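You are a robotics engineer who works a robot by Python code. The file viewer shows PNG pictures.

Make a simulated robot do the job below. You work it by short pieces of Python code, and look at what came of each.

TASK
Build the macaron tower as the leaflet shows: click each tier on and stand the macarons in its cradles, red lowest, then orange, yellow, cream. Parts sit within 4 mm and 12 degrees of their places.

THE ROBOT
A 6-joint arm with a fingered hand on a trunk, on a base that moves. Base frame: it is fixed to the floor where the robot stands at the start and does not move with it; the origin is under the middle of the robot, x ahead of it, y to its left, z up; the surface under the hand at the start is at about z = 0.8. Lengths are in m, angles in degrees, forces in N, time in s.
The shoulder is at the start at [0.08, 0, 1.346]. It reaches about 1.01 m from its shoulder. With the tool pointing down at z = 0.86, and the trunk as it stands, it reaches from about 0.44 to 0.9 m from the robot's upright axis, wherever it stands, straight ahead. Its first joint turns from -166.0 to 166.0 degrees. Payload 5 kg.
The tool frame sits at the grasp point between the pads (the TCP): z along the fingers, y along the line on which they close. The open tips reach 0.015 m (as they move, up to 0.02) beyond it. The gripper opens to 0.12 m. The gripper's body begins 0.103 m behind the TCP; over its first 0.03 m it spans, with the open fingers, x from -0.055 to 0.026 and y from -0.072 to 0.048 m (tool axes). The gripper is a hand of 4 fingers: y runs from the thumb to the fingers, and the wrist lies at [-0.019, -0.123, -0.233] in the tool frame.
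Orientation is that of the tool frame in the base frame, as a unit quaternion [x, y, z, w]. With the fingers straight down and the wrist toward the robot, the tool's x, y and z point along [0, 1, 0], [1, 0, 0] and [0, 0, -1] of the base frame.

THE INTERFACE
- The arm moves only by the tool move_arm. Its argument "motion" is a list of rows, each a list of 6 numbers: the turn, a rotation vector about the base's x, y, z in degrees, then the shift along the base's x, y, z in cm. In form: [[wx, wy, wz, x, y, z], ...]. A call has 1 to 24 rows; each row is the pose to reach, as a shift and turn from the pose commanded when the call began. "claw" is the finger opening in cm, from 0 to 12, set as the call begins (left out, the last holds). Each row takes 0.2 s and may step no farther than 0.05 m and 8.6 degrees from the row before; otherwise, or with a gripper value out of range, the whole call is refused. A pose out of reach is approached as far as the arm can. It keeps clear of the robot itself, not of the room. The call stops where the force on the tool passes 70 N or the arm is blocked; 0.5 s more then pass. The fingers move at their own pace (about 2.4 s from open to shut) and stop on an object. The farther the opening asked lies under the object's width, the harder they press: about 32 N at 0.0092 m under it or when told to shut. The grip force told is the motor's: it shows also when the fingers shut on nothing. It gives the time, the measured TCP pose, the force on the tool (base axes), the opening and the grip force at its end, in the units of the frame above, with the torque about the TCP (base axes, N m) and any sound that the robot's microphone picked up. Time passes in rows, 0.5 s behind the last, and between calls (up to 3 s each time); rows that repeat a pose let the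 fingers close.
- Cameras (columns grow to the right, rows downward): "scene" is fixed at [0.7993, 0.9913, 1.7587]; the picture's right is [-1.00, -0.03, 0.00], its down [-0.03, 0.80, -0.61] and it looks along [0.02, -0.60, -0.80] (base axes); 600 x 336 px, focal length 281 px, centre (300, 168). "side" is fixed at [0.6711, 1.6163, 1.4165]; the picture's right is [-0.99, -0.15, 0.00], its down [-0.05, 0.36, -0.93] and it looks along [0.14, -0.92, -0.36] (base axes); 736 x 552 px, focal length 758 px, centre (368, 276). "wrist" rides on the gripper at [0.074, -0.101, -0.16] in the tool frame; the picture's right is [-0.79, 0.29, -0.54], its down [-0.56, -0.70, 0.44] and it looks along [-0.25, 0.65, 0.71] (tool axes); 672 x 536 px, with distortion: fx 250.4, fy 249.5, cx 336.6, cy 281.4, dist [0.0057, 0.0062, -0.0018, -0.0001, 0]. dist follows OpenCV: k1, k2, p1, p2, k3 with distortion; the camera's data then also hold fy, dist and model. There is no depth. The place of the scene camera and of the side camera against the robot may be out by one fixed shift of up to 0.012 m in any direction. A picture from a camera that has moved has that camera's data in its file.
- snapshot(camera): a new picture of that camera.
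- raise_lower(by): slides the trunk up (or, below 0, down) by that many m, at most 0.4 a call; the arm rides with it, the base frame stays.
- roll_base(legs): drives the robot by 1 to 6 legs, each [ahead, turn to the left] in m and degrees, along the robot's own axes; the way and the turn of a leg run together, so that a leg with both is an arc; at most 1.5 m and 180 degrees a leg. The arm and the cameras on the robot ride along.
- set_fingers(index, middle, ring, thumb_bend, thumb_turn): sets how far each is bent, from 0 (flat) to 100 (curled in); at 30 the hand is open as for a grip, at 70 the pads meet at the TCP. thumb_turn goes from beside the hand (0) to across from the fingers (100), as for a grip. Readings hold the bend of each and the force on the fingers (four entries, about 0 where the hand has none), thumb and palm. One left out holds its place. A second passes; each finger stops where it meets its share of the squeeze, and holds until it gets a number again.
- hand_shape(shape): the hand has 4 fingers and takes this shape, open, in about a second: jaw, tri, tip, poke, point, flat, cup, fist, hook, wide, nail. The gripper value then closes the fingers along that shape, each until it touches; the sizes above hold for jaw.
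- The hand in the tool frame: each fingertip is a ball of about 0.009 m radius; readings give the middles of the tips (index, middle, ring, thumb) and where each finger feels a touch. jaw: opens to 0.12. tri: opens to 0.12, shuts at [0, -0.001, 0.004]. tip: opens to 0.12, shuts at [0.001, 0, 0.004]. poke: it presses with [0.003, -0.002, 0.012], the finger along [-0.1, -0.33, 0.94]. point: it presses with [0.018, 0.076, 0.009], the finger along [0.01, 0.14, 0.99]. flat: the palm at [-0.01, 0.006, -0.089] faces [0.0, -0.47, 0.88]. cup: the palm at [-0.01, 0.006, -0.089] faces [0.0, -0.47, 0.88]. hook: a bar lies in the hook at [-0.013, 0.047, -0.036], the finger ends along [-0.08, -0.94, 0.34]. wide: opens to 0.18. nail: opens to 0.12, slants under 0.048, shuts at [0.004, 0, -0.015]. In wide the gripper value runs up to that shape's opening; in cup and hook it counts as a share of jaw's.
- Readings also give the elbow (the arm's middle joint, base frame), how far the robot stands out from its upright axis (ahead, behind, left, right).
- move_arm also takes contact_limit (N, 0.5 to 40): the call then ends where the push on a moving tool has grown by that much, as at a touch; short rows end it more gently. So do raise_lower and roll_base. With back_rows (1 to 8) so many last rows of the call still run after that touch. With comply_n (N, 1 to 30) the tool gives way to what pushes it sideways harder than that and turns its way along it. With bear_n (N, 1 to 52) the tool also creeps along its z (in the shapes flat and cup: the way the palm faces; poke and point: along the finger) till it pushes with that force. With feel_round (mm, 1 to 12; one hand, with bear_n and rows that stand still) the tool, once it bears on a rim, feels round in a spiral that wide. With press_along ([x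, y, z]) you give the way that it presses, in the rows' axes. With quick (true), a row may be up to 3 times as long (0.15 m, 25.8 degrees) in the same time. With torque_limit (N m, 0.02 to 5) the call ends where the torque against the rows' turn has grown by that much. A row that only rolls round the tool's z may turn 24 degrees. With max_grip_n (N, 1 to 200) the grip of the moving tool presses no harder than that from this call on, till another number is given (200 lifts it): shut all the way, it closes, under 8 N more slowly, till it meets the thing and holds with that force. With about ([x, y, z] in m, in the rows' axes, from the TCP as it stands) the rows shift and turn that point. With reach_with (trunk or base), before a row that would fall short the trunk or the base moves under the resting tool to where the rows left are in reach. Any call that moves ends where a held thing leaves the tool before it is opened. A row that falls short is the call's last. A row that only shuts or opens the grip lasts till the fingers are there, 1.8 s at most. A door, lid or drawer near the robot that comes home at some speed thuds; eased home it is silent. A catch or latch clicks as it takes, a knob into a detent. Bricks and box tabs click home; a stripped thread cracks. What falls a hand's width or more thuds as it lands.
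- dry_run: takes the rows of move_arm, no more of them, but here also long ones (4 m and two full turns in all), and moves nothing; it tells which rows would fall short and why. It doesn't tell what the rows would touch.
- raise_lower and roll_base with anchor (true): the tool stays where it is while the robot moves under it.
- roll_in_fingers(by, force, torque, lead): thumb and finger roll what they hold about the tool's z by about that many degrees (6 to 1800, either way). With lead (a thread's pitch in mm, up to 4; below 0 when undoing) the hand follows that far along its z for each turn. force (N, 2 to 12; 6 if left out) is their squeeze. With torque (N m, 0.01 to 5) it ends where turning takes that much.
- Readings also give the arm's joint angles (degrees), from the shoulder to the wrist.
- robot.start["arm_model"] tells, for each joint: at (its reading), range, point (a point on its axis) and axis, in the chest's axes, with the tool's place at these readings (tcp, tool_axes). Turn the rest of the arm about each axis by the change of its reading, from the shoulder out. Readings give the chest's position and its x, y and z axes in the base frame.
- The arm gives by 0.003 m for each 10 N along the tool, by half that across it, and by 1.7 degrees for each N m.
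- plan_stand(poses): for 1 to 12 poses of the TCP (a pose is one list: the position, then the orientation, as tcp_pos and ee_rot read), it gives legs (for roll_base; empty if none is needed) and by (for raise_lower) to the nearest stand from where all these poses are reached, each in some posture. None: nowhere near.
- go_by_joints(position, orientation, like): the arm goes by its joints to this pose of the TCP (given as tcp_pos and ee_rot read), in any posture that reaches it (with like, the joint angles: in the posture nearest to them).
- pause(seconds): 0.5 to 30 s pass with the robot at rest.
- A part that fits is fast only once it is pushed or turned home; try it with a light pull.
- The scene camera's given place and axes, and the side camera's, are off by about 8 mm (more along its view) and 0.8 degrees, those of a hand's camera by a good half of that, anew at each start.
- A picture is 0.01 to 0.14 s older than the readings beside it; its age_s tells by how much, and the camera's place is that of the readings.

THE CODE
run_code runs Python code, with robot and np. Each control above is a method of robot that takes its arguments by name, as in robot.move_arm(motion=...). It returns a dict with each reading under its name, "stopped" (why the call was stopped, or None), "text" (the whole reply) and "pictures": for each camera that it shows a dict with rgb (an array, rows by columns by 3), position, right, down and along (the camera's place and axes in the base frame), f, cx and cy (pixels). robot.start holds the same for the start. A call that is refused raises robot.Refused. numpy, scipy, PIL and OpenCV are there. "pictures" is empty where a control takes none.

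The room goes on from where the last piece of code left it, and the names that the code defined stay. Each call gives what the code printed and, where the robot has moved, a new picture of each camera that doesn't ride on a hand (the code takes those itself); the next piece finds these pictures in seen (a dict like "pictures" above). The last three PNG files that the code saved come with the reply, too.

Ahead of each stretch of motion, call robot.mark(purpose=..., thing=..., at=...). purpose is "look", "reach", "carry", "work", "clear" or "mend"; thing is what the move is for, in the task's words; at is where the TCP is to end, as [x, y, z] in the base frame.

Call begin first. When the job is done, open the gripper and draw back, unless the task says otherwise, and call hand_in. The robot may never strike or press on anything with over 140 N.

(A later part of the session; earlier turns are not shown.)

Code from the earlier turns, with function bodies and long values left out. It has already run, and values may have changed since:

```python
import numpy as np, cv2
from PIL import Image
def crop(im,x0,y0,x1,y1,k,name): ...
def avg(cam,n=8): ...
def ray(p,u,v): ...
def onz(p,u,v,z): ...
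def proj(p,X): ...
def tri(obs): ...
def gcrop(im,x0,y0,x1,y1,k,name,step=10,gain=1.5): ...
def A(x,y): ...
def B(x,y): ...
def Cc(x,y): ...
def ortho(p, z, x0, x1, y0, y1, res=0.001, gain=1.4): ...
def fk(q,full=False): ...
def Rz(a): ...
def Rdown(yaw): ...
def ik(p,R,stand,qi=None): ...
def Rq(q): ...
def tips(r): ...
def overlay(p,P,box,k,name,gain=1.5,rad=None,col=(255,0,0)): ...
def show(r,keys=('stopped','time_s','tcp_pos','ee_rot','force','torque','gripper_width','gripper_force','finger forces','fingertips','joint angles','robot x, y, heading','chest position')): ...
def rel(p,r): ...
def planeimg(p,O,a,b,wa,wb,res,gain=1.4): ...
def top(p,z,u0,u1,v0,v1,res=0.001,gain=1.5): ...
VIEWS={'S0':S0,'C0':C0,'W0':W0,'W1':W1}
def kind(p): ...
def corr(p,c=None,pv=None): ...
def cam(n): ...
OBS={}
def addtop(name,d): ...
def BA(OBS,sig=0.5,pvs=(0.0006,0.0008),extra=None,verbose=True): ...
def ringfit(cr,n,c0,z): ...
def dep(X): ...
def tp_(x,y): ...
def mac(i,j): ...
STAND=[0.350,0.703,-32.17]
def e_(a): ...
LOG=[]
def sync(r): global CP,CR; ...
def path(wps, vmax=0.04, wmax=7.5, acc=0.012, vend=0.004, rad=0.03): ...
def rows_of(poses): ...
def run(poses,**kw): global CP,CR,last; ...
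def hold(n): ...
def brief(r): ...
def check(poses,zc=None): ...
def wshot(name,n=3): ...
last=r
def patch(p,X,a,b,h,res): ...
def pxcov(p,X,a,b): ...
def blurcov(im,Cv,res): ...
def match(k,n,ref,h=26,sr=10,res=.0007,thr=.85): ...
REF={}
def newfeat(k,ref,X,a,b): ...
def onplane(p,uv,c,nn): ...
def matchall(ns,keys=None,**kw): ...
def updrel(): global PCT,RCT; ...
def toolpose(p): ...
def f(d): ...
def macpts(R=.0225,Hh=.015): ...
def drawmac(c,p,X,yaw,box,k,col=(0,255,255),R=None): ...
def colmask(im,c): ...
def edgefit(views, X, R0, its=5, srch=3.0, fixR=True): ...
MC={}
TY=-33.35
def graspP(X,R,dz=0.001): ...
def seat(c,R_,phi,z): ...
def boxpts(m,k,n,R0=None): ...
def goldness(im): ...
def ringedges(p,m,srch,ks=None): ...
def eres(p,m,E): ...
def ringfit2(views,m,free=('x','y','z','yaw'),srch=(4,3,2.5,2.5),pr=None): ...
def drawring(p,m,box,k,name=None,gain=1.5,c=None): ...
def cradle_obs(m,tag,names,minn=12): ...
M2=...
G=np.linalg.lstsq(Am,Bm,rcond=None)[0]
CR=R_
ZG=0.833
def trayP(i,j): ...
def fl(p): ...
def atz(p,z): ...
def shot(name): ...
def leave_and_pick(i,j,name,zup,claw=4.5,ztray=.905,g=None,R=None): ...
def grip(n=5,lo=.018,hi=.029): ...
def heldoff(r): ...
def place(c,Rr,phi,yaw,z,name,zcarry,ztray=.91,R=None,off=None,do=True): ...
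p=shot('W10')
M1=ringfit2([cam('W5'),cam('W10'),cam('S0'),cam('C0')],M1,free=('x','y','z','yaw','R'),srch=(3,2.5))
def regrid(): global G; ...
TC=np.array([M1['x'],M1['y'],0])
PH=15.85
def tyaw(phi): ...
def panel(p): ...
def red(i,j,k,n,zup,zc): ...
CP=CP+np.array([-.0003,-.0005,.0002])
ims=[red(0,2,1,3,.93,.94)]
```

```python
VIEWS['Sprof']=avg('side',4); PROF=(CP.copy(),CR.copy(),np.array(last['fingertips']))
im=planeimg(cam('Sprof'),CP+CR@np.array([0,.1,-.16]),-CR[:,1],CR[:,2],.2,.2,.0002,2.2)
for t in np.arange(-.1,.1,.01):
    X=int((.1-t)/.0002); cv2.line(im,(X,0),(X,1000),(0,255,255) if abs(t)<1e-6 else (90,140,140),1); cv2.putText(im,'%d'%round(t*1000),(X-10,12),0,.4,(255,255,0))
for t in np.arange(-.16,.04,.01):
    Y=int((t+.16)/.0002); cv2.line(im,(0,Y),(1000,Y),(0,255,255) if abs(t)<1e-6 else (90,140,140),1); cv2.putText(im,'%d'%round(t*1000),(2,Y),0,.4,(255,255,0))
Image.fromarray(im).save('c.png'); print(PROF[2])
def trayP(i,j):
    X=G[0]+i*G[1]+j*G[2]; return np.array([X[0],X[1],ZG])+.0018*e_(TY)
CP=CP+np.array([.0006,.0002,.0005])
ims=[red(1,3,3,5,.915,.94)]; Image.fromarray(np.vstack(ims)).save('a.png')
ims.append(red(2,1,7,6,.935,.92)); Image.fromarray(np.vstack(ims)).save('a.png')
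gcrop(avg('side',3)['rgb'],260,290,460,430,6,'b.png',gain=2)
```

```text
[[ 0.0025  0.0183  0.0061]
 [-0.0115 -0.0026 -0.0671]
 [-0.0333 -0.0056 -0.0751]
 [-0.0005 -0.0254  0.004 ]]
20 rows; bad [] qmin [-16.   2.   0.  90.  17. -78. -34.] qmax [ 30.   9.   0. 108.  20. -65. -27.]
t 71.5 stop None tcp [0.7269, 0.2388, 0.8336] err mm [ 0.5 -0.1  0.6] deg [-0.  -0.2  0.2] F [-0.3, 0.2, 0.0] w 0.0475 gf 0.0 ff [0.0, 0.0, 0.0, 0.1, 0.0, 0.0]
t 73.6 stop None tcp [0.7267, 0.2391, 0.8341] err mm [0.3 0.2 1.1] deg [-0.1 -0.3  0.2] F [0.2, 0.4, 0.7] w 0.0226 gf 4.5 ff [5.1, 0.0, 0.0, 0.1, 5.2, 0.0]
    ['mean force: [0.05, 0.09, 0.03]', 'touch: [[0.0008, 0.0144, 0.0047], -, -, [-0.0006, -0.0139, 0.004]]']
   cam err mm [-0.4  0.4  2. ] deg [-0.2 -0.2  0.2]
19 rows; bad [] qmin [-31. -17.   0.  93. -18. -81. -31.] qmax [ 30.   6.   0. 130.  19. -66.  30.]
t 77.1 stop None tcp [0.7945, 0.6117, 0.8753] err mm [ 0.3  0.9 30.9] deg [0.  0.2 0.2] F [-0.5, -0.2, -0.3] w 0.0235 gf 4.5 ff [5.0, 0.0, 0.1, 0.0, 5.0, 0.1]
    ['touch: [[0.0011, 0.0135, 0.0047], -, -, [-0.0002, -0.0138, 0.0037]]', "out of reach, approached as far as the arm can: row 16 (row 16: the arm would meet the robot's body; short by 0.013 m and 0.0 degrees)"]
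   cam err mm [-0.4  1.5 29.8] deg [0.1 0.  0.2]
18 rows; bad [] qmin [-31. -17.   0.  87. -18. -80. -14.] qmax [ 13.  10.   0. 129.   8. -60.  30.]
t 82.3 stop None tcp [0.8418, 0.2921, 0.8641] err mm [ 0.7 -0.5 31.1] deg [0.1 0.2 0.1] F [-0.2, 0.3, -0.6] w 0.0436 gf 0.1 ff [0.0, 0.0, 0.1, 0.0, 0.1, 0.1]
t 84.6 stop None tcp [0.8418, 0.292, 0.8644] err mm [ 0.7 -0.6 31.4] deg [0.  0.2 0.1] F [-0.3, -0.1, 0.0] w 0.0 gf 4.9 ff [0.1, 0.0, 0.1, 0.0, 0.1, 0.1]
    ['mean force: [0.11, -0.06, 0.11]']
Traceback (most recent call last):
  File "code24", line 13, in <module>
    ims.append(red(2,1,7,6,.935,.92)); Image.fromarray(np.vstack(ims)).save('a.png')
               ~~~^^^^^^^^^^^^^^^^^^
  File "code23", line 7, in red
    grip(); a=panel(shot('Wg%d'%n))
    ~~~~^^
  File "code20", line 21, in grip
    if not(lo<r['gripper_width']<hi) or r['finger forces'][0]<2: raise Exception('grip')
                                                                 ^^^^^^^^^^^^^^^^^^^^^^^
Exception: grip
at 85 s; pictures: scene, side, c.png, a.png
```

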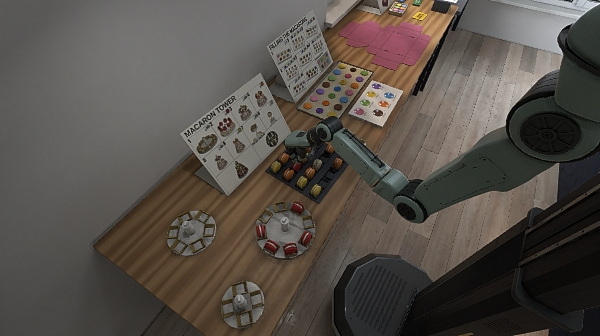

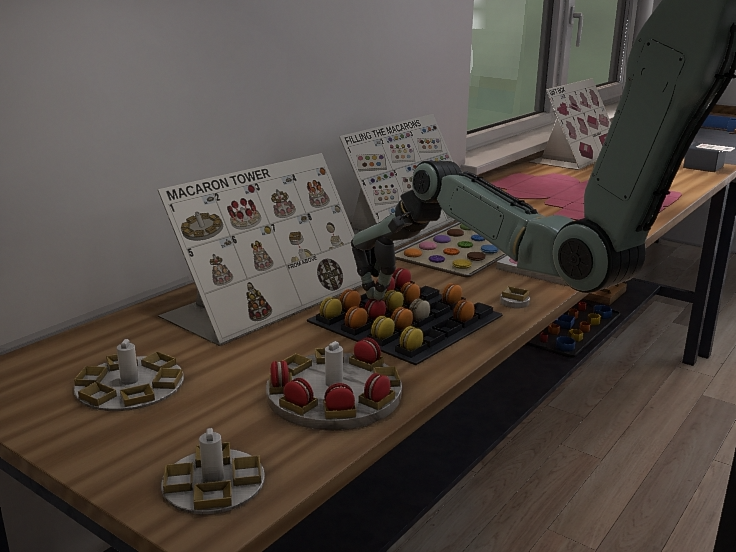

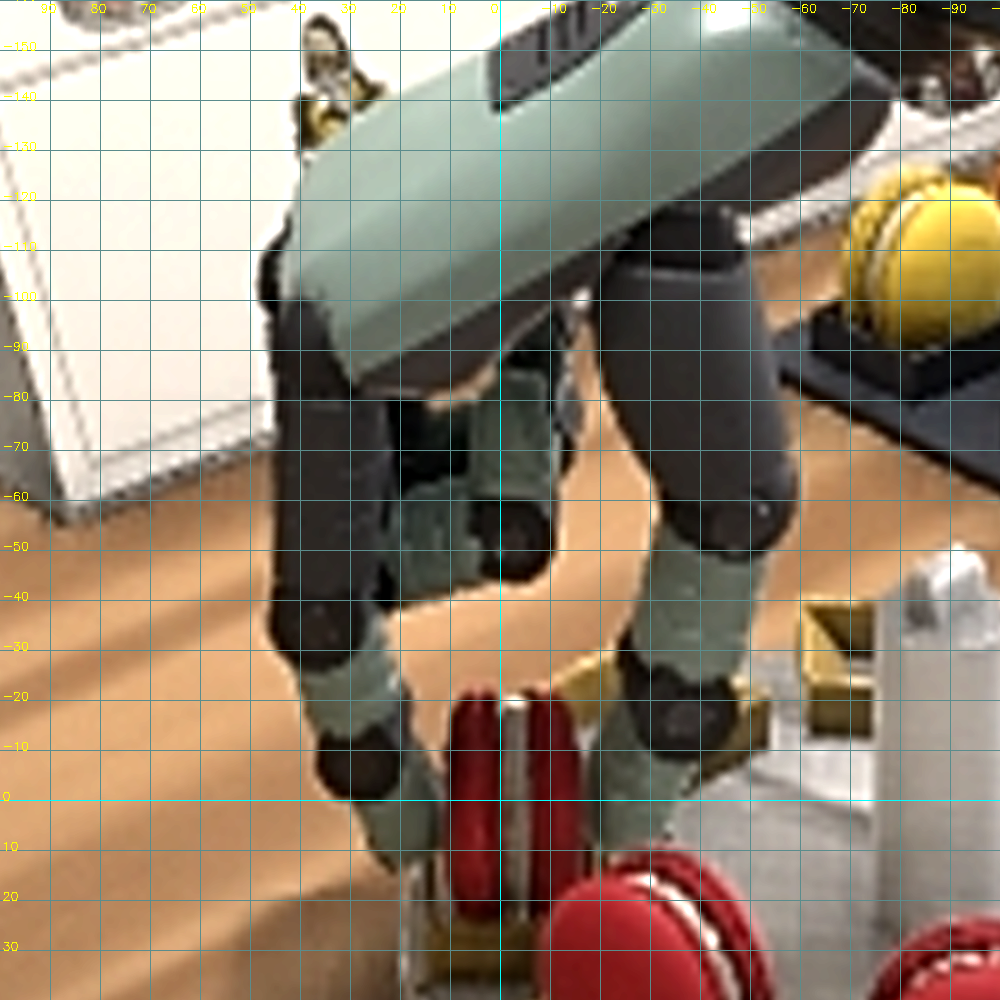

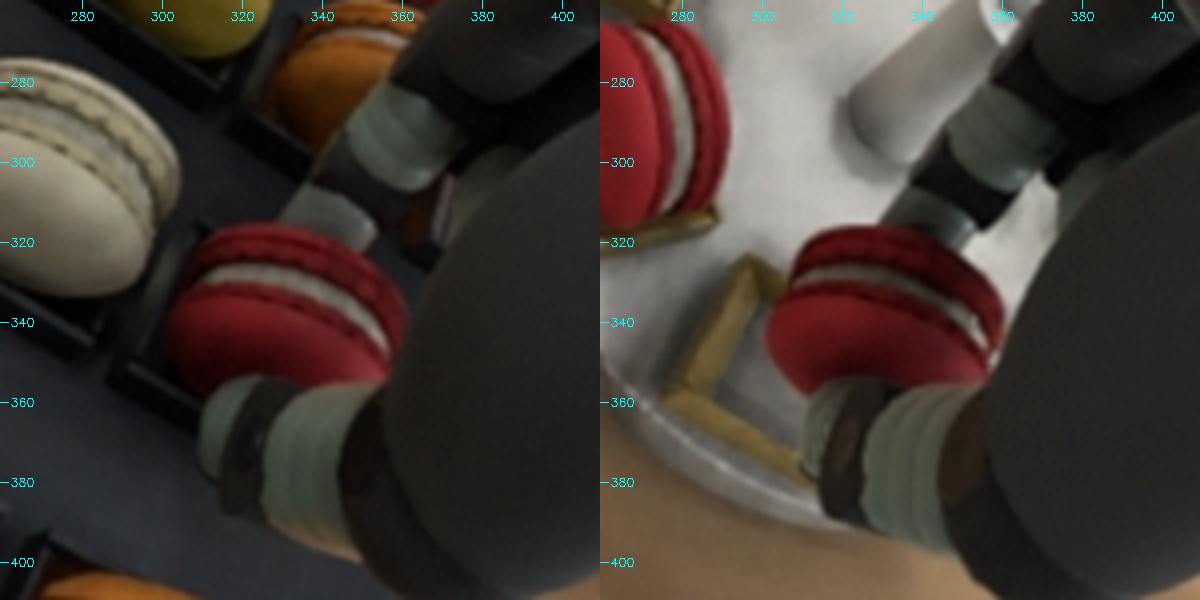

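```python
Sx=avg('side',6); Cx=avg('scene',6); VIEWS['Sx']=Sx; VIEWS['Cx']=Cx
box=(260,280,440,430); c=gcrop(Sx['rgb'],*box,7,None,gain=2.)
for k in (5,2,1,0,3): drawmac(c,cam('Sx'),seat(TC,.0858,PH+45*k,.8438),PH+45*k,np.array(box),7)
drawmac(c,cam('Sx'),G[0]+2*G[1]+G[2],TY,np.array(box),7)
Image.fromarray(c).save('a.png')
box=(250,135,340,265); c=gcrop(Cx['rgb'],*box,8,None,gain=1.6)
for k in (5,2,1,0,3): drawmac(c,cam('Cx'),seat(TC,.0858,PH+45*k,.8438),PH+45*k,np.array(box),8)
Image.fromarray(c).save('b.png')
p=shot('Wx'); box=(200,220,420,440); c=gcrop(p['rgb'],*box,5,None,step=20); drawmac(c,cam('Wx'),G[0]+2*G[1]+G[2],TY,np.array(box),5); Image.fromarray(c).save('c.png')
print(last['text']); print(LOG[-3]['text'])
```

```text
cam err mm [ 0.   1.4 31.9] deg [0.  0.2 0.1]
time_s: 84.6
tcp_pos: [0.8418, 0.292, 0.8644]
ee_rot: [0.88, 0.475, -0.001, -0.001]
force: [-0.3, -0.1, 0.0]
mean force: [0.11, -0.06, 0.11]
torque: [0.03, 0.04, -0.01]
gripper_width: 0.0
gripper_force: 4.9
shape: tip
bend: [69.0, 94.0, 96.0, 70.0, 100.0]
finger forces: [0.1, 0.0, 0.1, 0.0, 0.1, 0.1]
fingertips: [[0.0032, 0.005, 0.0051], [-0.0106, -0.0039, -0.0576], [-0.0327, -0.0078, -0.0659], [-0.0007, -0.0099, 0.003]]
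joint angles: [13.6, 9.4, 0.0, 91.9, 8.2, -65.3, -13.5]
elbow: [0.4893, 0.5884, 1.0675]
joints allow a turn about the tool's z of: [150.0, -110.0]
trunk travel left (down, up): [-0.744, 0.096]
robot x, y, heading: [0.3505, 0.7016, -32.0]
stands out: [0.687, 0.296, 0.338, 0.338]
chest position: [0.3484, 0.7052, 1.4646]
chest axes: [[0.847, -0.5316, 0.0], [0.5316, 0.847, 0.0], [0.0, -0.0001, 1.0]]
time_s: 77.1
tcp_pos: [0.7945, 0.6117, 0.8753]
ee_rot: [0.861, 0.508, -0.001, -0.001]
force: [-0.5, -0.2, -0.3]
torque: [0.06, 0.0, 0.01]
gripper_width: 0.0235
gripper_force: 4.5
shape: tip
bend: [62.0, 100.0, 100.0, 62.0, 100.0]
finger forces: [5.0, 0.0, 0.1, 0.0, 5.0, 0.1]
fingertips: [[0.0003, 0.0206, 0.0047], [-0.011, -0.0031, -0.0684], [-0.0338, -0.005, -0.0756], [0.0, -0.0222, 0.0035]]
touch: [[0.0011, 0.0135, 0.0047], -, -, [-0.0002, -0.0138, 0.0037]]
joint angles: [-30.2, -16.5, 0.0, 120.5, -16.8, -71.0, 27.8]
elbow: [0.3403, 0.6646, 1.062]
out of reach, approached as far as the arm can: row 16 (row 16: the arm would meet the robot's body; short by 0.013 m and 0.0 degrees)
joints allow a turn about the tool's z of: [70.0, 0.0]
trunk travel left (down, up): [-0.744, 0.096]
robot x, y, heading: [0.3505, 0.7016, -32.0]
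stands out: [0.479, 0.296, 0.338, 0.338]
chest position: [0.3485, 0.7054, 1.4646]
chest axes: [[0.847, -0.5316, -0.0001], [0.5316, 0.847, -0.0001], [0.0001, 0.0001, 1.0]]
at 85 s; pictures: a.png, b.png, c.png
```

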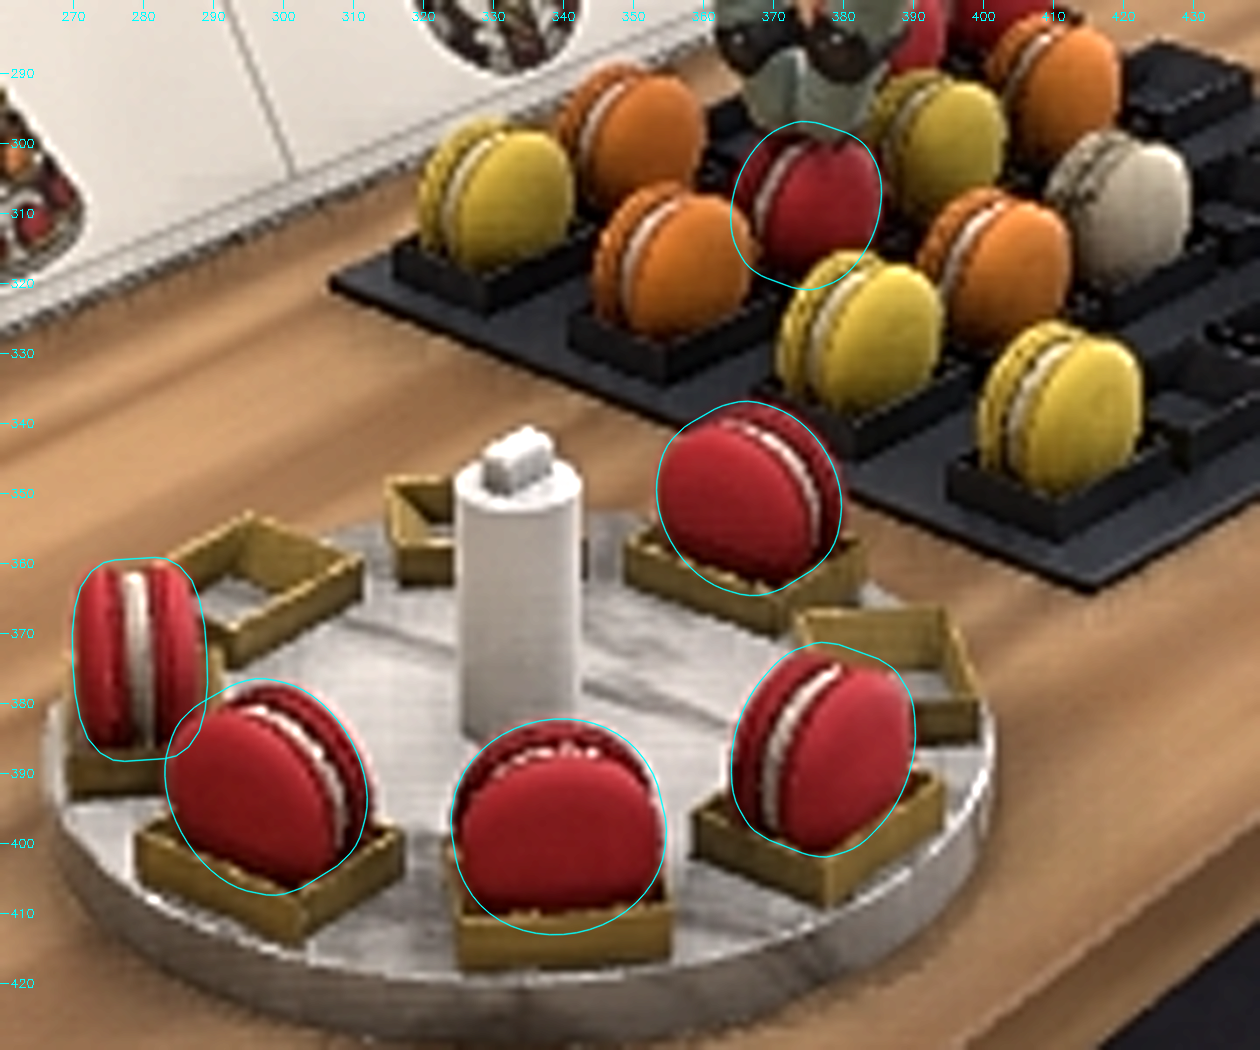

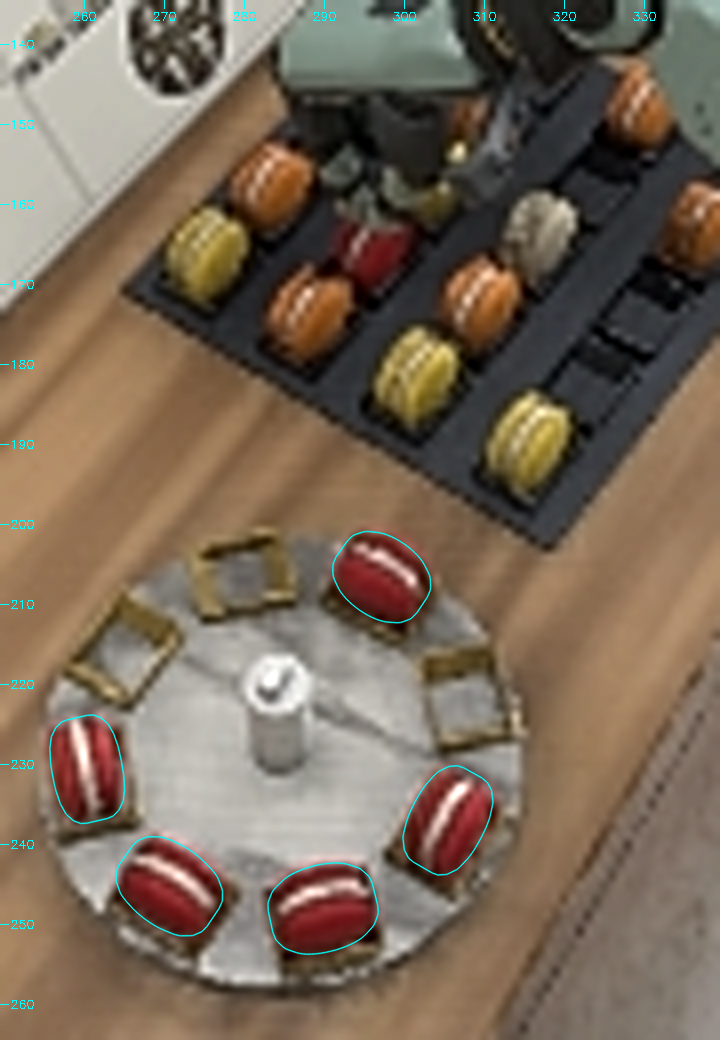

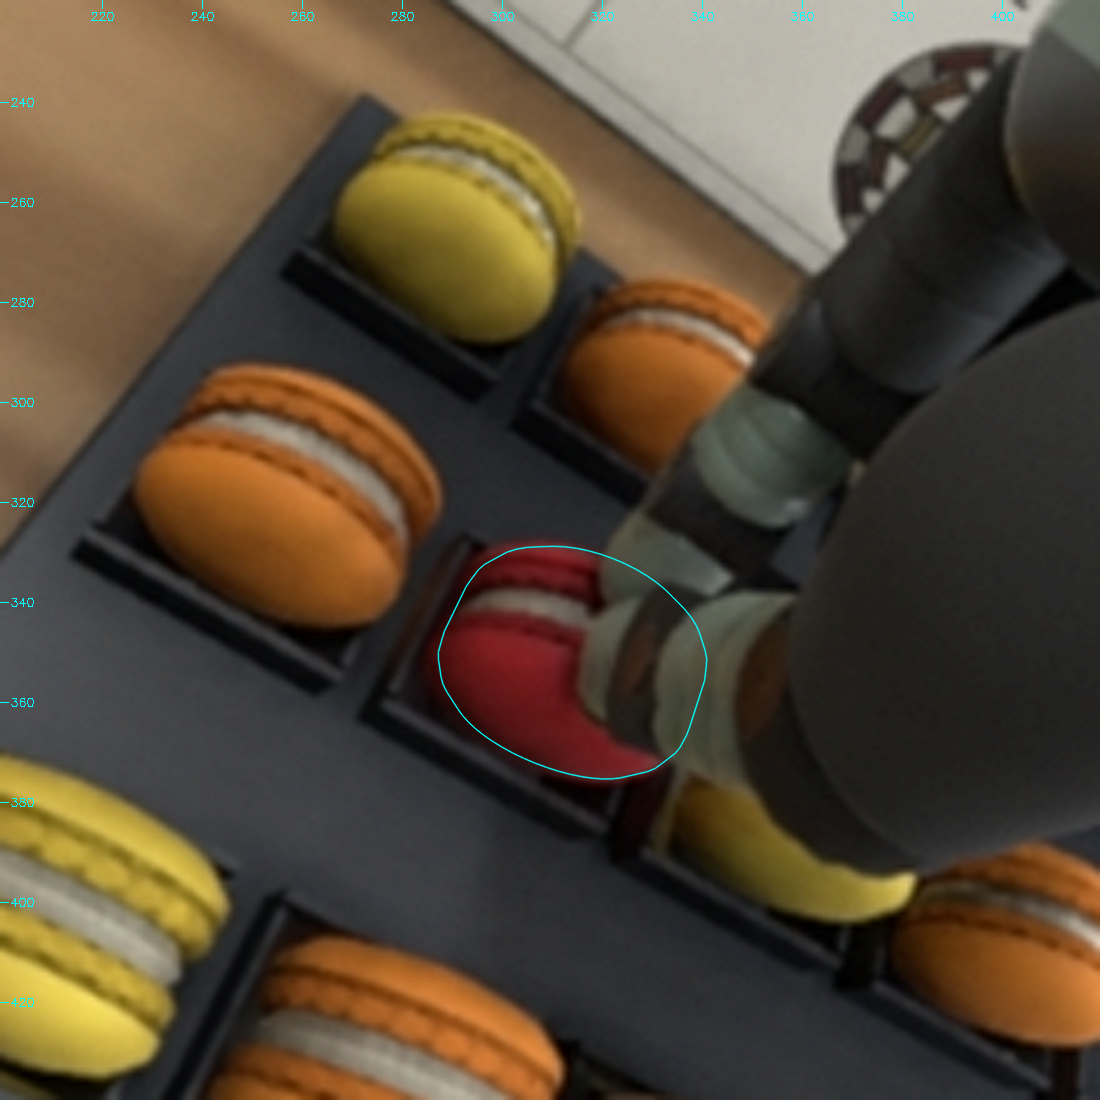

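```python
class Short(Exception): pass
def dry(poses,quiet=False):
    idx=np.unique(np.linspace(0,len(poses)-1,min(24,len(poses))).round().astype(int))
    r=robot.dry_run(motion=[[float(x) for x in w] for w in rows_of([poses[i] for i in idx])])
    if not quiet: print('   dry:',r['text'])
    return r
def run(poses,**kw):
    global CP,CR,last
    for k in range(0,len(poses),24):
        ch=poses[k:k+24]; r=robot.move_arm(motion=[[float(x) for x in w] for w in rows_of(ch)],**kw); last=r; kw.pop('claw',None)
        short='out of reach' in r['text'] or 'short by' in r['text']
        if r['stopped'] or short or kw.get('bear_n') or kw.get('comply_n'): sync(r); break
        CP,CR=np.array(ch[-1][0]),ch[-1][1]
    LOG.append(dict(cp=CP.copy(),cr=CR.copy(),**{k:v for k,v in r.items() if k!='pictures'}))
    if short or np.linalg.norm(np.array(r['tcp_pos'])-CP)>.006: brief(r); raise Short('fell short')
    return r
CP=CP+np.array([.0003,0,.0312])
g=trayP(2,1)
ps=hold(5)+path([(g,Rdown(TY))],vmax=.015)
d=dry(ps); print({k:v for k,v in d.items() if k!='text'})
for k in (7,4,6):
    sp=seat(TC,.0858,PH+45*k,.8444); R=Rdown(tyaw(PH+45*k))
    print(k,ik(sp,R,STAND+[1.4646])[0].round()); dry(path([(atz(CP,.92),None),(atz(sp,.92),R),(sp,None)]))
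```

```text
dry: every row is in reach
fingertips at the last pose, as now bent (base frame): [[0.846, 0.292, 0.827], [0.831, 0.285, 0.889], [0.815, 0.269, 0.898], [0.832, 0.298, 0.829]]
{'stopped': None, 'every row is in reach': '', 'fingertips at the last pose, as now bent (base frame)': [[0.846, 0.292, 0.827], [0.831, 0.285, 0.889], [0.815, 0.269, 0.898], [0.832, 0.298, 0.829]], 'pictures': {}}
7 [-20.   5.   0.  93. -11. -64.  19.]
   dry: every row is in reach
fingertips at the last pose, as now bent (base frame): [[0.949, 0.527, 0.839], [0.934, 0.519, 0.901], [0.92, 0.502, 0.91], [0.934, 0.532, 0.841]]
4 [  1. -11.   0. 110.  28. -75. -50.]
   dry: every row is in reach
fingertips at the last pose, as now bent (base frame): [[0.79, 0.55, 0.839], [0.785, 0.534, 0.901], [0.787, 0.512, 0.91], [0.776, 0.543, 0.841]]
6 [-24.   7.   0.  92. -34. -83.  65.]
   dry: every row is in reach
fingertips at the last pose, as now bent (base frame): [[0.896, 0.482, 0.839], [0.88, 0.487, 0.901], [0.858, 0.485, 0.91], [0.889, 0.496, 0.841]]
at 85 s; pictures: scene, side
```

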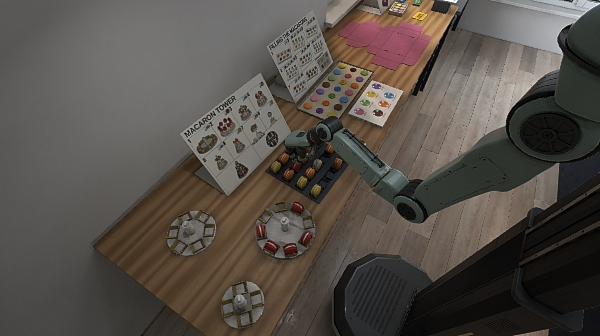

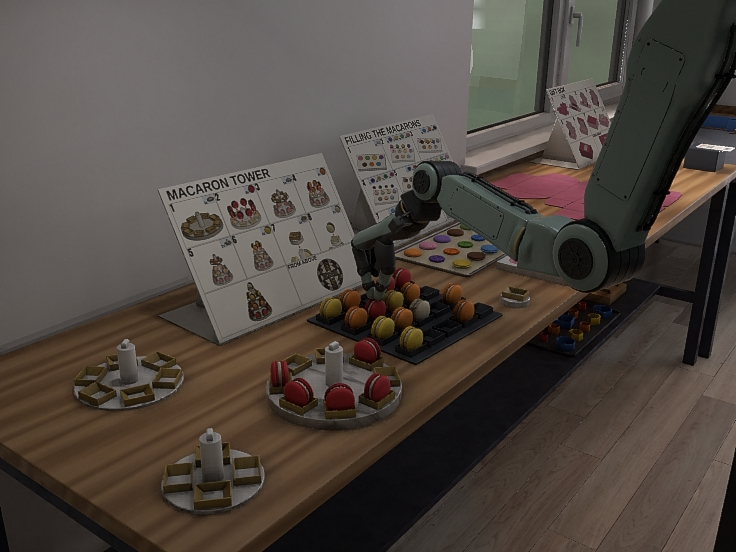

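```python
def check(poses,zc=None):
    r=dry(poses,quiet=True); ok='every row is in reach' in r['text']
    if not ok: print('   dry:',r['text'])
    return ok
robot.mark(purpose='mend',thing='red macaron 6, after pinching 3 cm too high',at=fl(g))
r=run(hold(3),claw=4.5); brief(r)
assert r['gripper_width']>.04
r=run(path([(g,Rdown(TY))],vmax=.015)); brief(r)
grip(); a=panel(shot('Wg6'))
place(TC,.0858,PH+45*7,tyaw(PH+45*7),.8444,'red macaron 6 to its cradle on the base',.92)
b=panel(shot('Wp6')); Image.fromarray(np.hstack([a,b])).save('a.png')
gcrop(avg('side',3)['rgb'],260,290,460,430,6,'b.png',gain=2)
```

```text
t 86.2 stop None tcp [0.8418, 0.292, 0.8644] err mm [ 0.4 -0.6  0.2] deg [0.  0.2 0.1] F [-1.0, 0.4, 0.4] w 0.0443 gf 0.0 ff [0.0, 0.0, 0.0, 0.1, 0.0, 0.1]
    ['mean force: [-0.1, -0.17, 0.05]']
t 87.3 stop None tcp [0.8396, 0.2909, 0.832] err mm [-1.5 -1.7 -1. ] deg [0.1 0.2 0.1] F [0.4, 0.1, -0.5] w 0.0443 gf 0.2 ff [0.0, 0.0, 0.0, 0.0, 0.1, 0.1]
t 89.2 stop None tcp [0.8398, 0.2909, 0.8322] err mm [-1.3 -1.7 -0.8] deg [0.  0.2 0.1] F [-0.7, 0.2, 1.1] w 0.0253 gf 5.4 ff [5.4, 0.1, 0.1, 0.0, 5.6, 0.0]
    ['mean force: [-0.09, 0.03, 0.02]', 'touch: [[0.0016, 0.0139, 0.0047], -, -, [-0.0003, -0.0134, 0.0028]]']
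   cam err mm [-1.3  0.1 -1.1] deg [0.1 0.1 0.1]
t 92.4 stop None tcp [0.9427, 0.5259, 0.8456] err mm [-0.8 -1.6  1.2] deg [ 0.1  0.3 -0. ] F [-0.6, 0.9, 0.1] w 0.0231 gf 4.9 ff [5.1, 0.0, 0.0, 0.0, 5.0, 0.0]
    ['touch: [[0.0011, 0.0141, 0.0049], -, -, [-0.0006, -0.014, 0.0038]]']
   cam err mm [-0.9  0.4  0.3] deg [-0.   0.2  0.1]
at 92 s; pictures: scene, side, a.png, b.png
```

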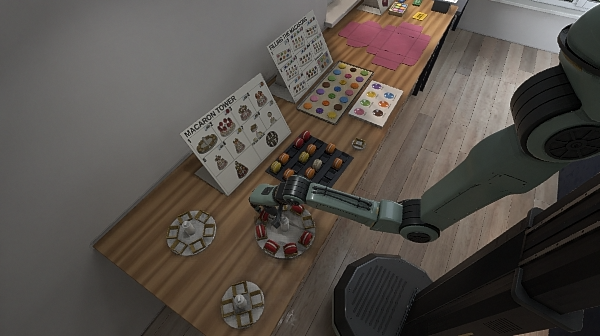

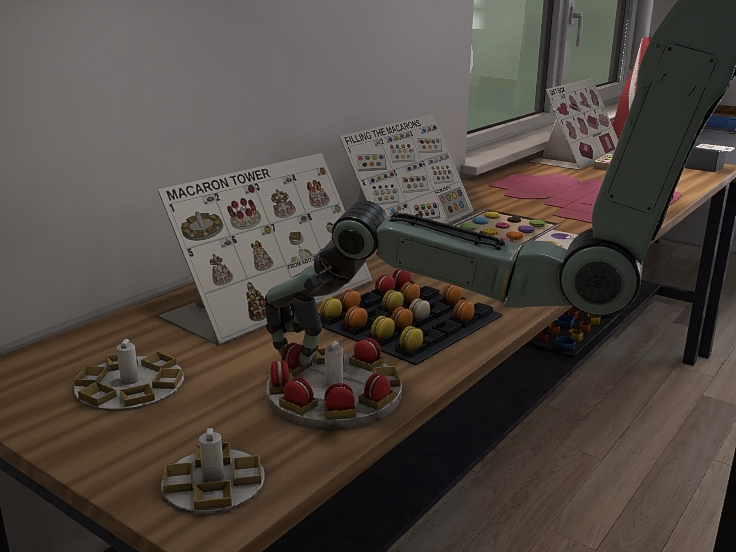

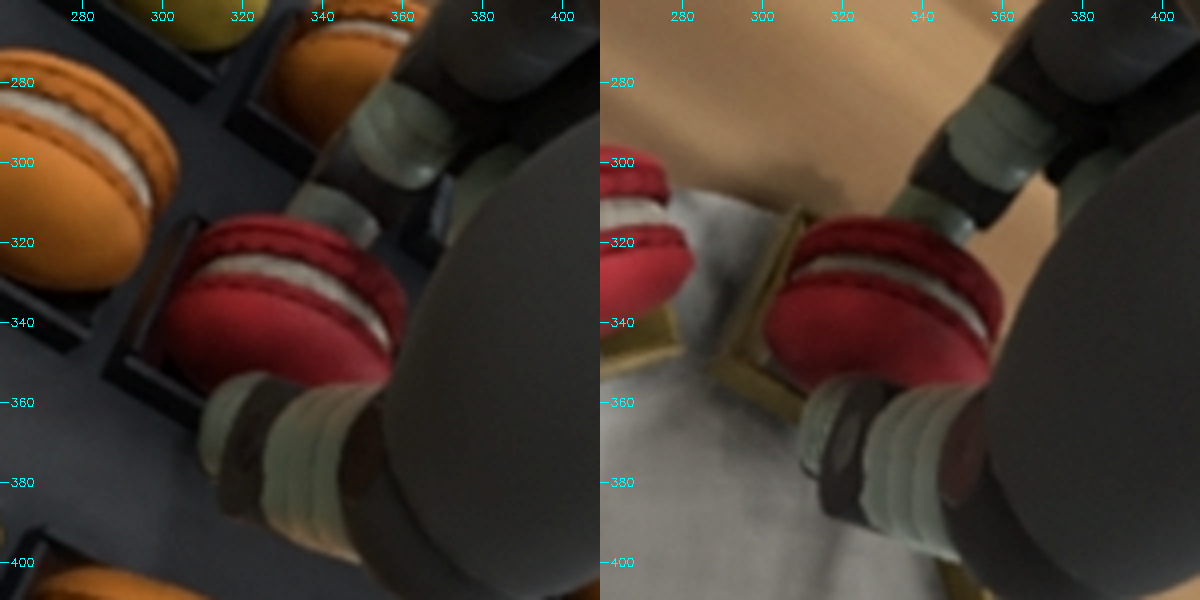

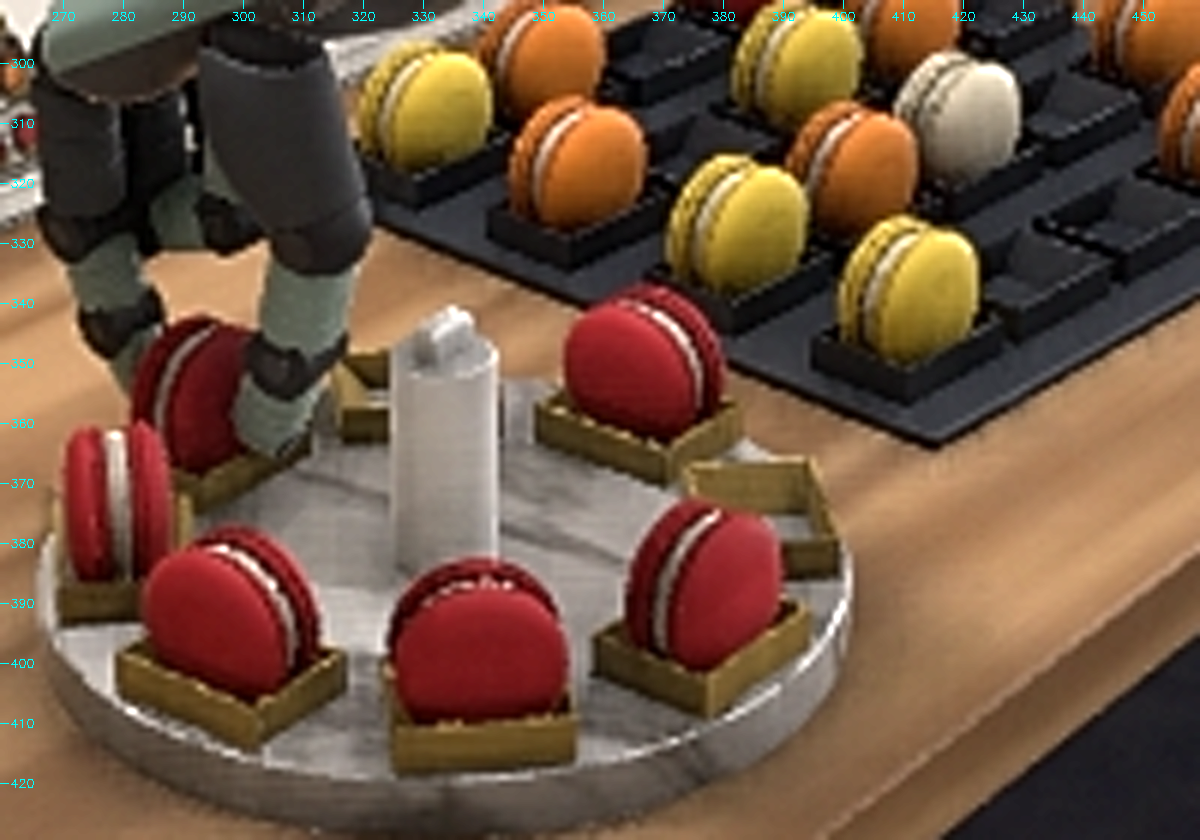

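```python
CP=CP+np.array([-.0006,-.0003,0])
ims=[red(3,3,4,7,.915,.925)]; Image.fromarray(np.vstack(ims)).save('a.png')
ims.append(red(3,4,6,8,.92,.92)); Image.fromarray(np.vstack(ims)).save('a.png')
gcrop(avg('side',3)['rgb'],260,290,460,430,6,'b.png',gain=2)
```

```text
t 97.6 stop None tcp [0.8366, 0.1657, 0.8336] err mm [-0.4 -0.7  0.6] deg [ 0.4  0.2 -0.1] F [0.9, 0.4, -0.6] w 0.0446 gf 0.0 ff [0.0, 0.1, 0.0, 0.0, 0.0, 0.0]
t 99.3 stop None tcp [0.837, 0.1657, 0.8335] err mm [-0.  -0.7  0.5] deg [ 0.4  0.2 -0.1] F [0.6, 0.1, 0.0] w 0.0223 gf 5.3 ff [5.7, 0.1, 0.0, 0.0, 4.7, 0.0]
    ['mean force: [0.32, -0.22, 0.09]', 'touch: [[0.0012, 0.0122, 0.0062], -, -, [-0.0002, -0.0161, 0.0028]]']
   cam err mm [ 0.2  0.7 -0.4] deg [ 0.2  0.3 -0.1]
t 103.4 stop None tcp [0.7874, 0.5444, 0.8442] err mm [-1.7 -2.1 -0.2] deg [-0.2 -0.  -0. ] F [1.2, 1.5, 2.1] w 0.0214 gf 4.7 ff [6.4, 0.0, 0.0, 0.1, 5.1, 0.0]
    ['touch: [[0.0012, 0.0116, 0.0056], -, -, [0.0, -0.0157, 0.0037]]']
   cam err mm [-1.1  0.2 -0.2] deg [-0.1  0.1  0. ]
t 108.7 stop None tcp [0.8092, 0.1202, 0.8334] err mm [ 1.8 -1.2  0.4] deg [-0.2 -0.1  0.1] F [-0.5, 0.3, 0.7] w 0.0459 gf 0.0 ff [0.1, 0.0, 0.1, 0.0, 0.1, 0.1]
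t 110.4 stop None tcp [0.809, 0.1207, 0.8337] err mm [ 1.6 -0.7  0.7] deg [-0.3 -0.2  0.1] F [-0.7, -0.1, 0.0] w 0.0226 gf 5.1 ff [4.6, 0.0, 0.0, 0.1, 5.0, 0.0]
    ['mean force: [0.02, 0.18, -0.05]', 'touch: [[0.0007, 0.0136, 0.005], -, -, [-0.001, -0.0142, 0.0038]]']
   cam err mm [0.3 1.1 0.8] deg [-0.2 -0.1  0. ]
t 114.2 stop None tcp [0.8912, 0.486, 0.8447] err mm [-0.9 -0.8  0.3] deg [ 0.  -0.3  0. ] F [0.2, -0.6, 1.7] w 0.0231 gf 5.2 ff [5.5, 0.1, 0.0, 0.0, 5.6, 0.0]
    ['touch: [[0.0013, 0.0134, 0.0055], -, -, [-0.0002, -0.0135, 0.0043]]']
   cam err mm [-1.6  0.5  0.3] deg [ 0.  -0.1  0. ]
at 114 s; pictures: scene, side, a.png, b.png
```

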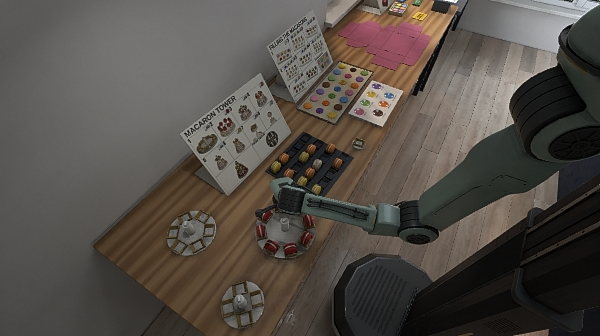

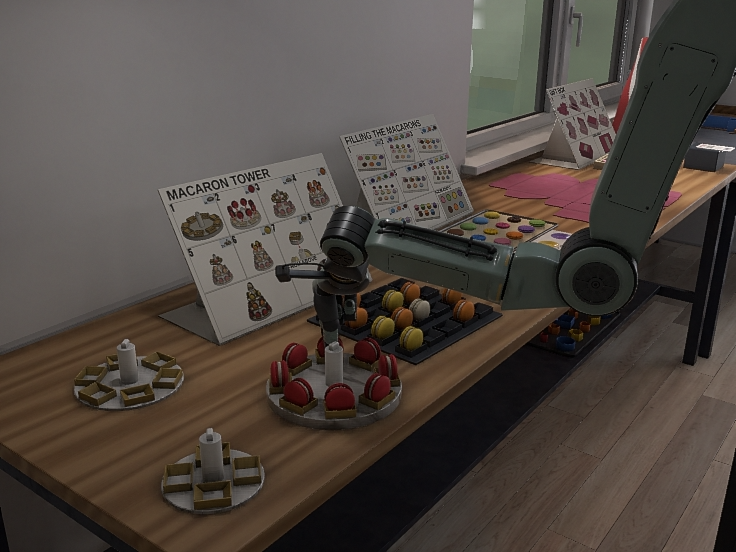

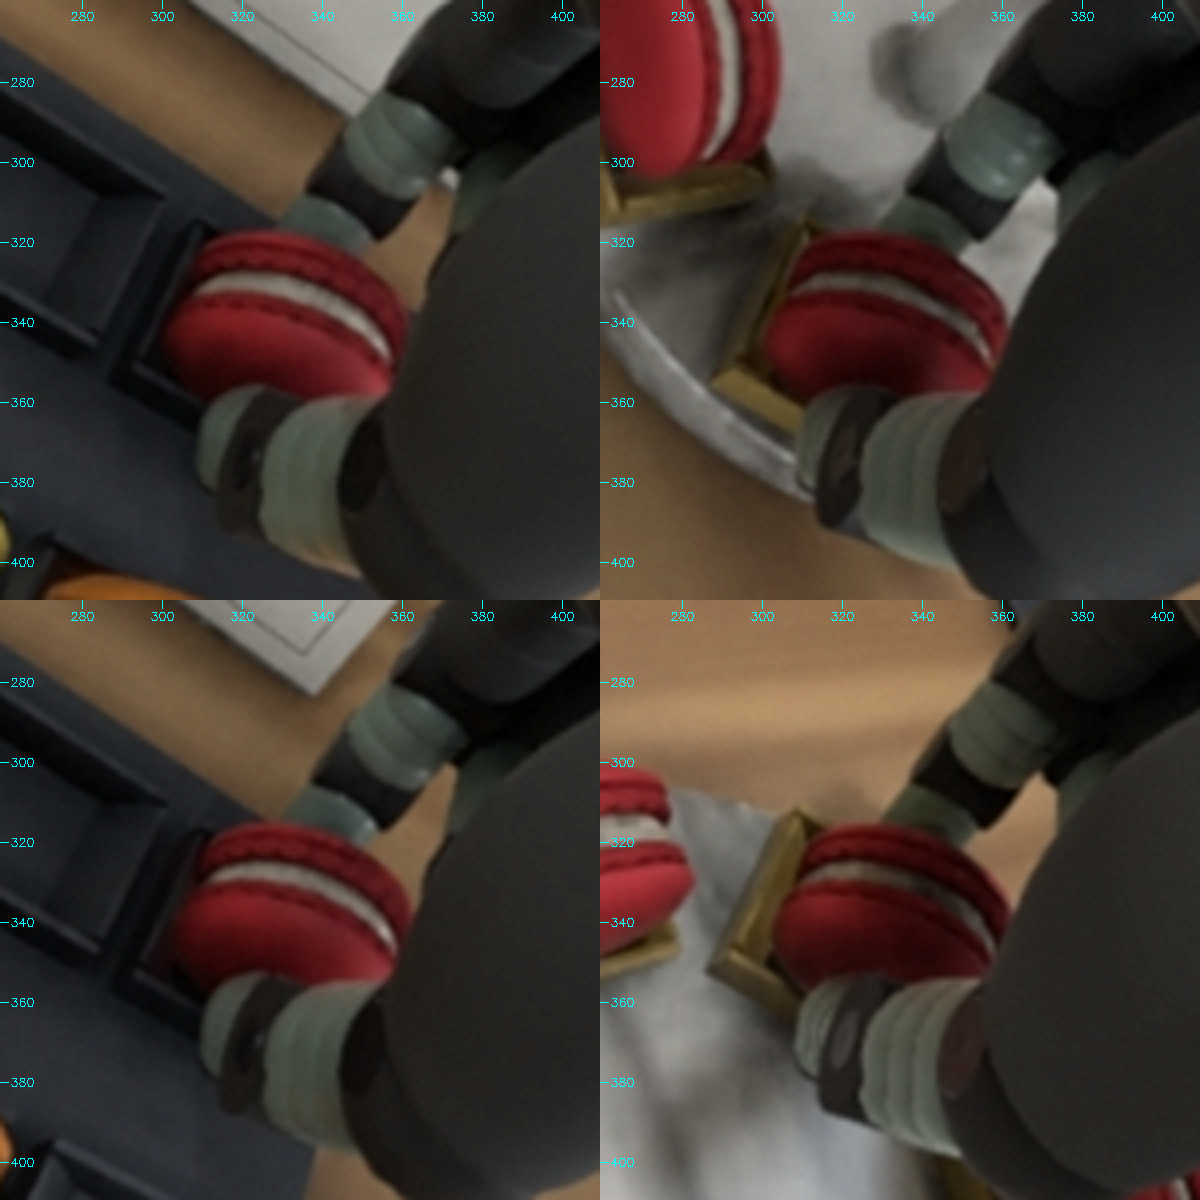

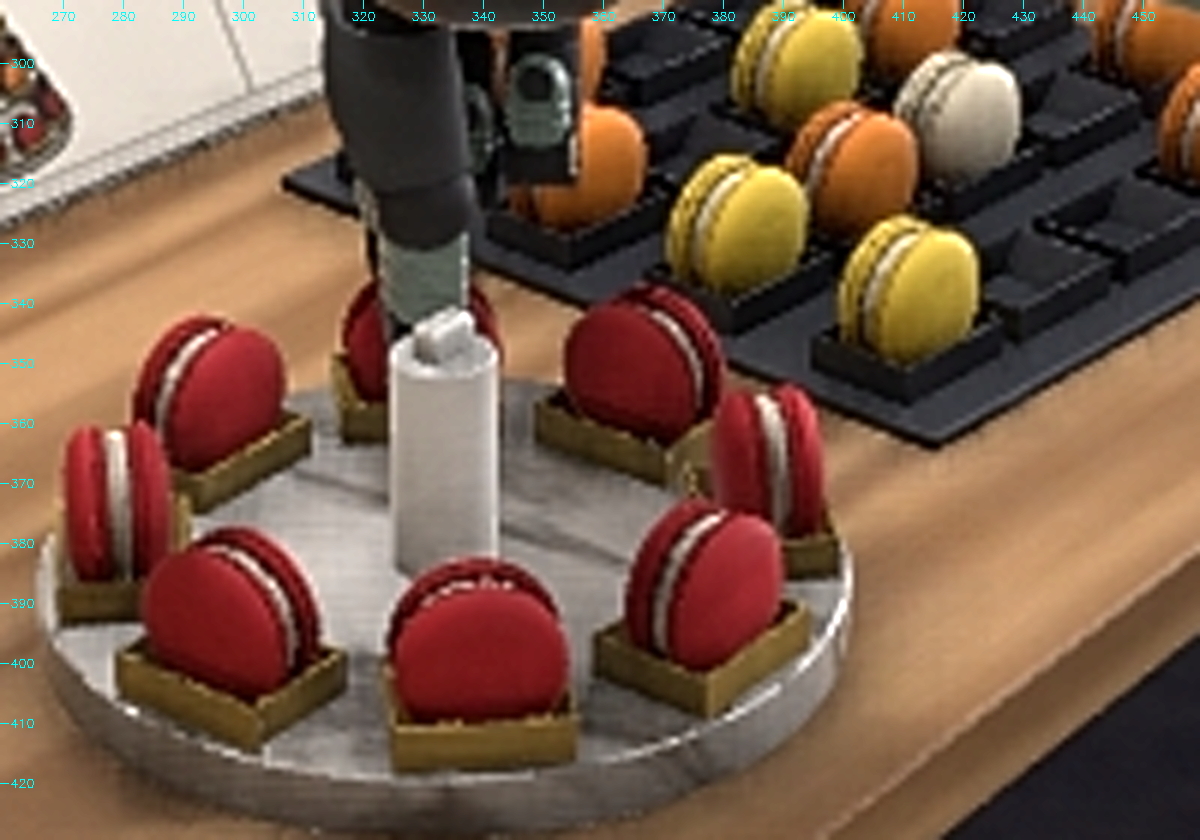

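```python
M2=ringfit2([cam('S0'),cam('C0')],M2,free=('x','y','z','yaw','R'))
g2=np.array([M2['x'],M2['y'],.852]); Y2=12
for zc,p_,y in ((1.4646,atz(g2,.962),Y2),(1.355,g2,Y2),(1.4646,atz(TC,.962),Y2-34),(1.4646,atz(TC,.925),Y2-34)): print(*[np.round(x,4) for x in ik(p_,Rdown(y),STAND+[zc])])
ps=hold(2)+path([(atz(CP,.945),None),(atz(g2,.962),Rdown(Y2))])
assert check(ps)
robot.mark(purpose='reach',thing='second tier (six cradles), by its post',at=fl(g2))
r=run(ps,claw=4.5); brief(r)
r=robot.hand_shape(shape='tri'); last=r; print(r['text'])
p=shot('Wt2'); gcrop(p['rgb'],170,250,400,480,5,'a.png',step=20)
gcrop(avg('side',3)['rgb'],30,170,450,440,3,'b.png',gain=2,step=20)
```

```text
{'x': 1.2059, 'y': 0.59, 'z': 0.8102, 'yaw': 5.1041, 'R': 0.0641} [181, 82] [0.18, 0.13]
[-22.4498  51.6122   0.      36.9426  15.8584 -54.6161 -26.9828] 0.0
[-22.4498  51.6307   0.      36.8378  15.8752 -54.533  -27.0118] 0.0
[-21.3376  -2.176    0.     122.5607  -6.7276 -83.953    9.6795] 0.0
[-21.3381  -4.1      0.     117.9573  -6.8546 -77.4714  10.4615] 0.0
t 119.7 stop None tcp [1.2061, 0.5892, 0.9615] err mm [ 0.2 -0.8 -0.5] deg [-0.2  0.3 -0.2] F [-0.1, 0.4, -0.2] w 0.0454 gf 0.1 ff [0.0, 0.0, 0.1, 0.0, 0.0, 0.0]
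time_s: 120.6
tcp_pos: [1.2063, 0.589, 0.9617]
ee_rot: [0.631, 0.776, -0.002, 0.0]
force: [0.6, 0.0, 0.2]
torque: [-0.01, -0.01, -0.04]
gripper_width: 0.1098
gripper_force: 0.2
shape: tri
bend: [31.0, 35.0, 95.0, 34.0, 98.0]
finger forces: [0.1, 0.0, 0.0, 0.0, 0.0, 0.0]
fingertips: [[0.01, 0.0663, 0.0053], [-0.0119, 0.0611, 0.0041], [-0.033, -0.0087, -0.0661], [0.0, -0.0691, 0.003]]
joint angles: [-22.3, 52.0, 0.0, 36.2, 15.6, -54.3, -27.0]
elbow: [0.7548, 0.6045, 1.243]
trunk travel left (down, up): [-0.744, 0.096]
robot x, y, heading: [0.3505, 0.7016, -32.0]
stands out: [0.869, 0.296, 0.424, 0.338]
chest position: [0.3485, 0.7047, 1.4656]
chest axes: [[0.847, -0.5316, -0.0001], [0.5316, 0.847, -0.0001], [0.0002, 0.0, 1.0]]
   cam err mm [-0.1 -0.3 -0.1] deg [-0.2  0.1 -0.2]
at 121 s; pictures: scene, side, a.png, b.png
```

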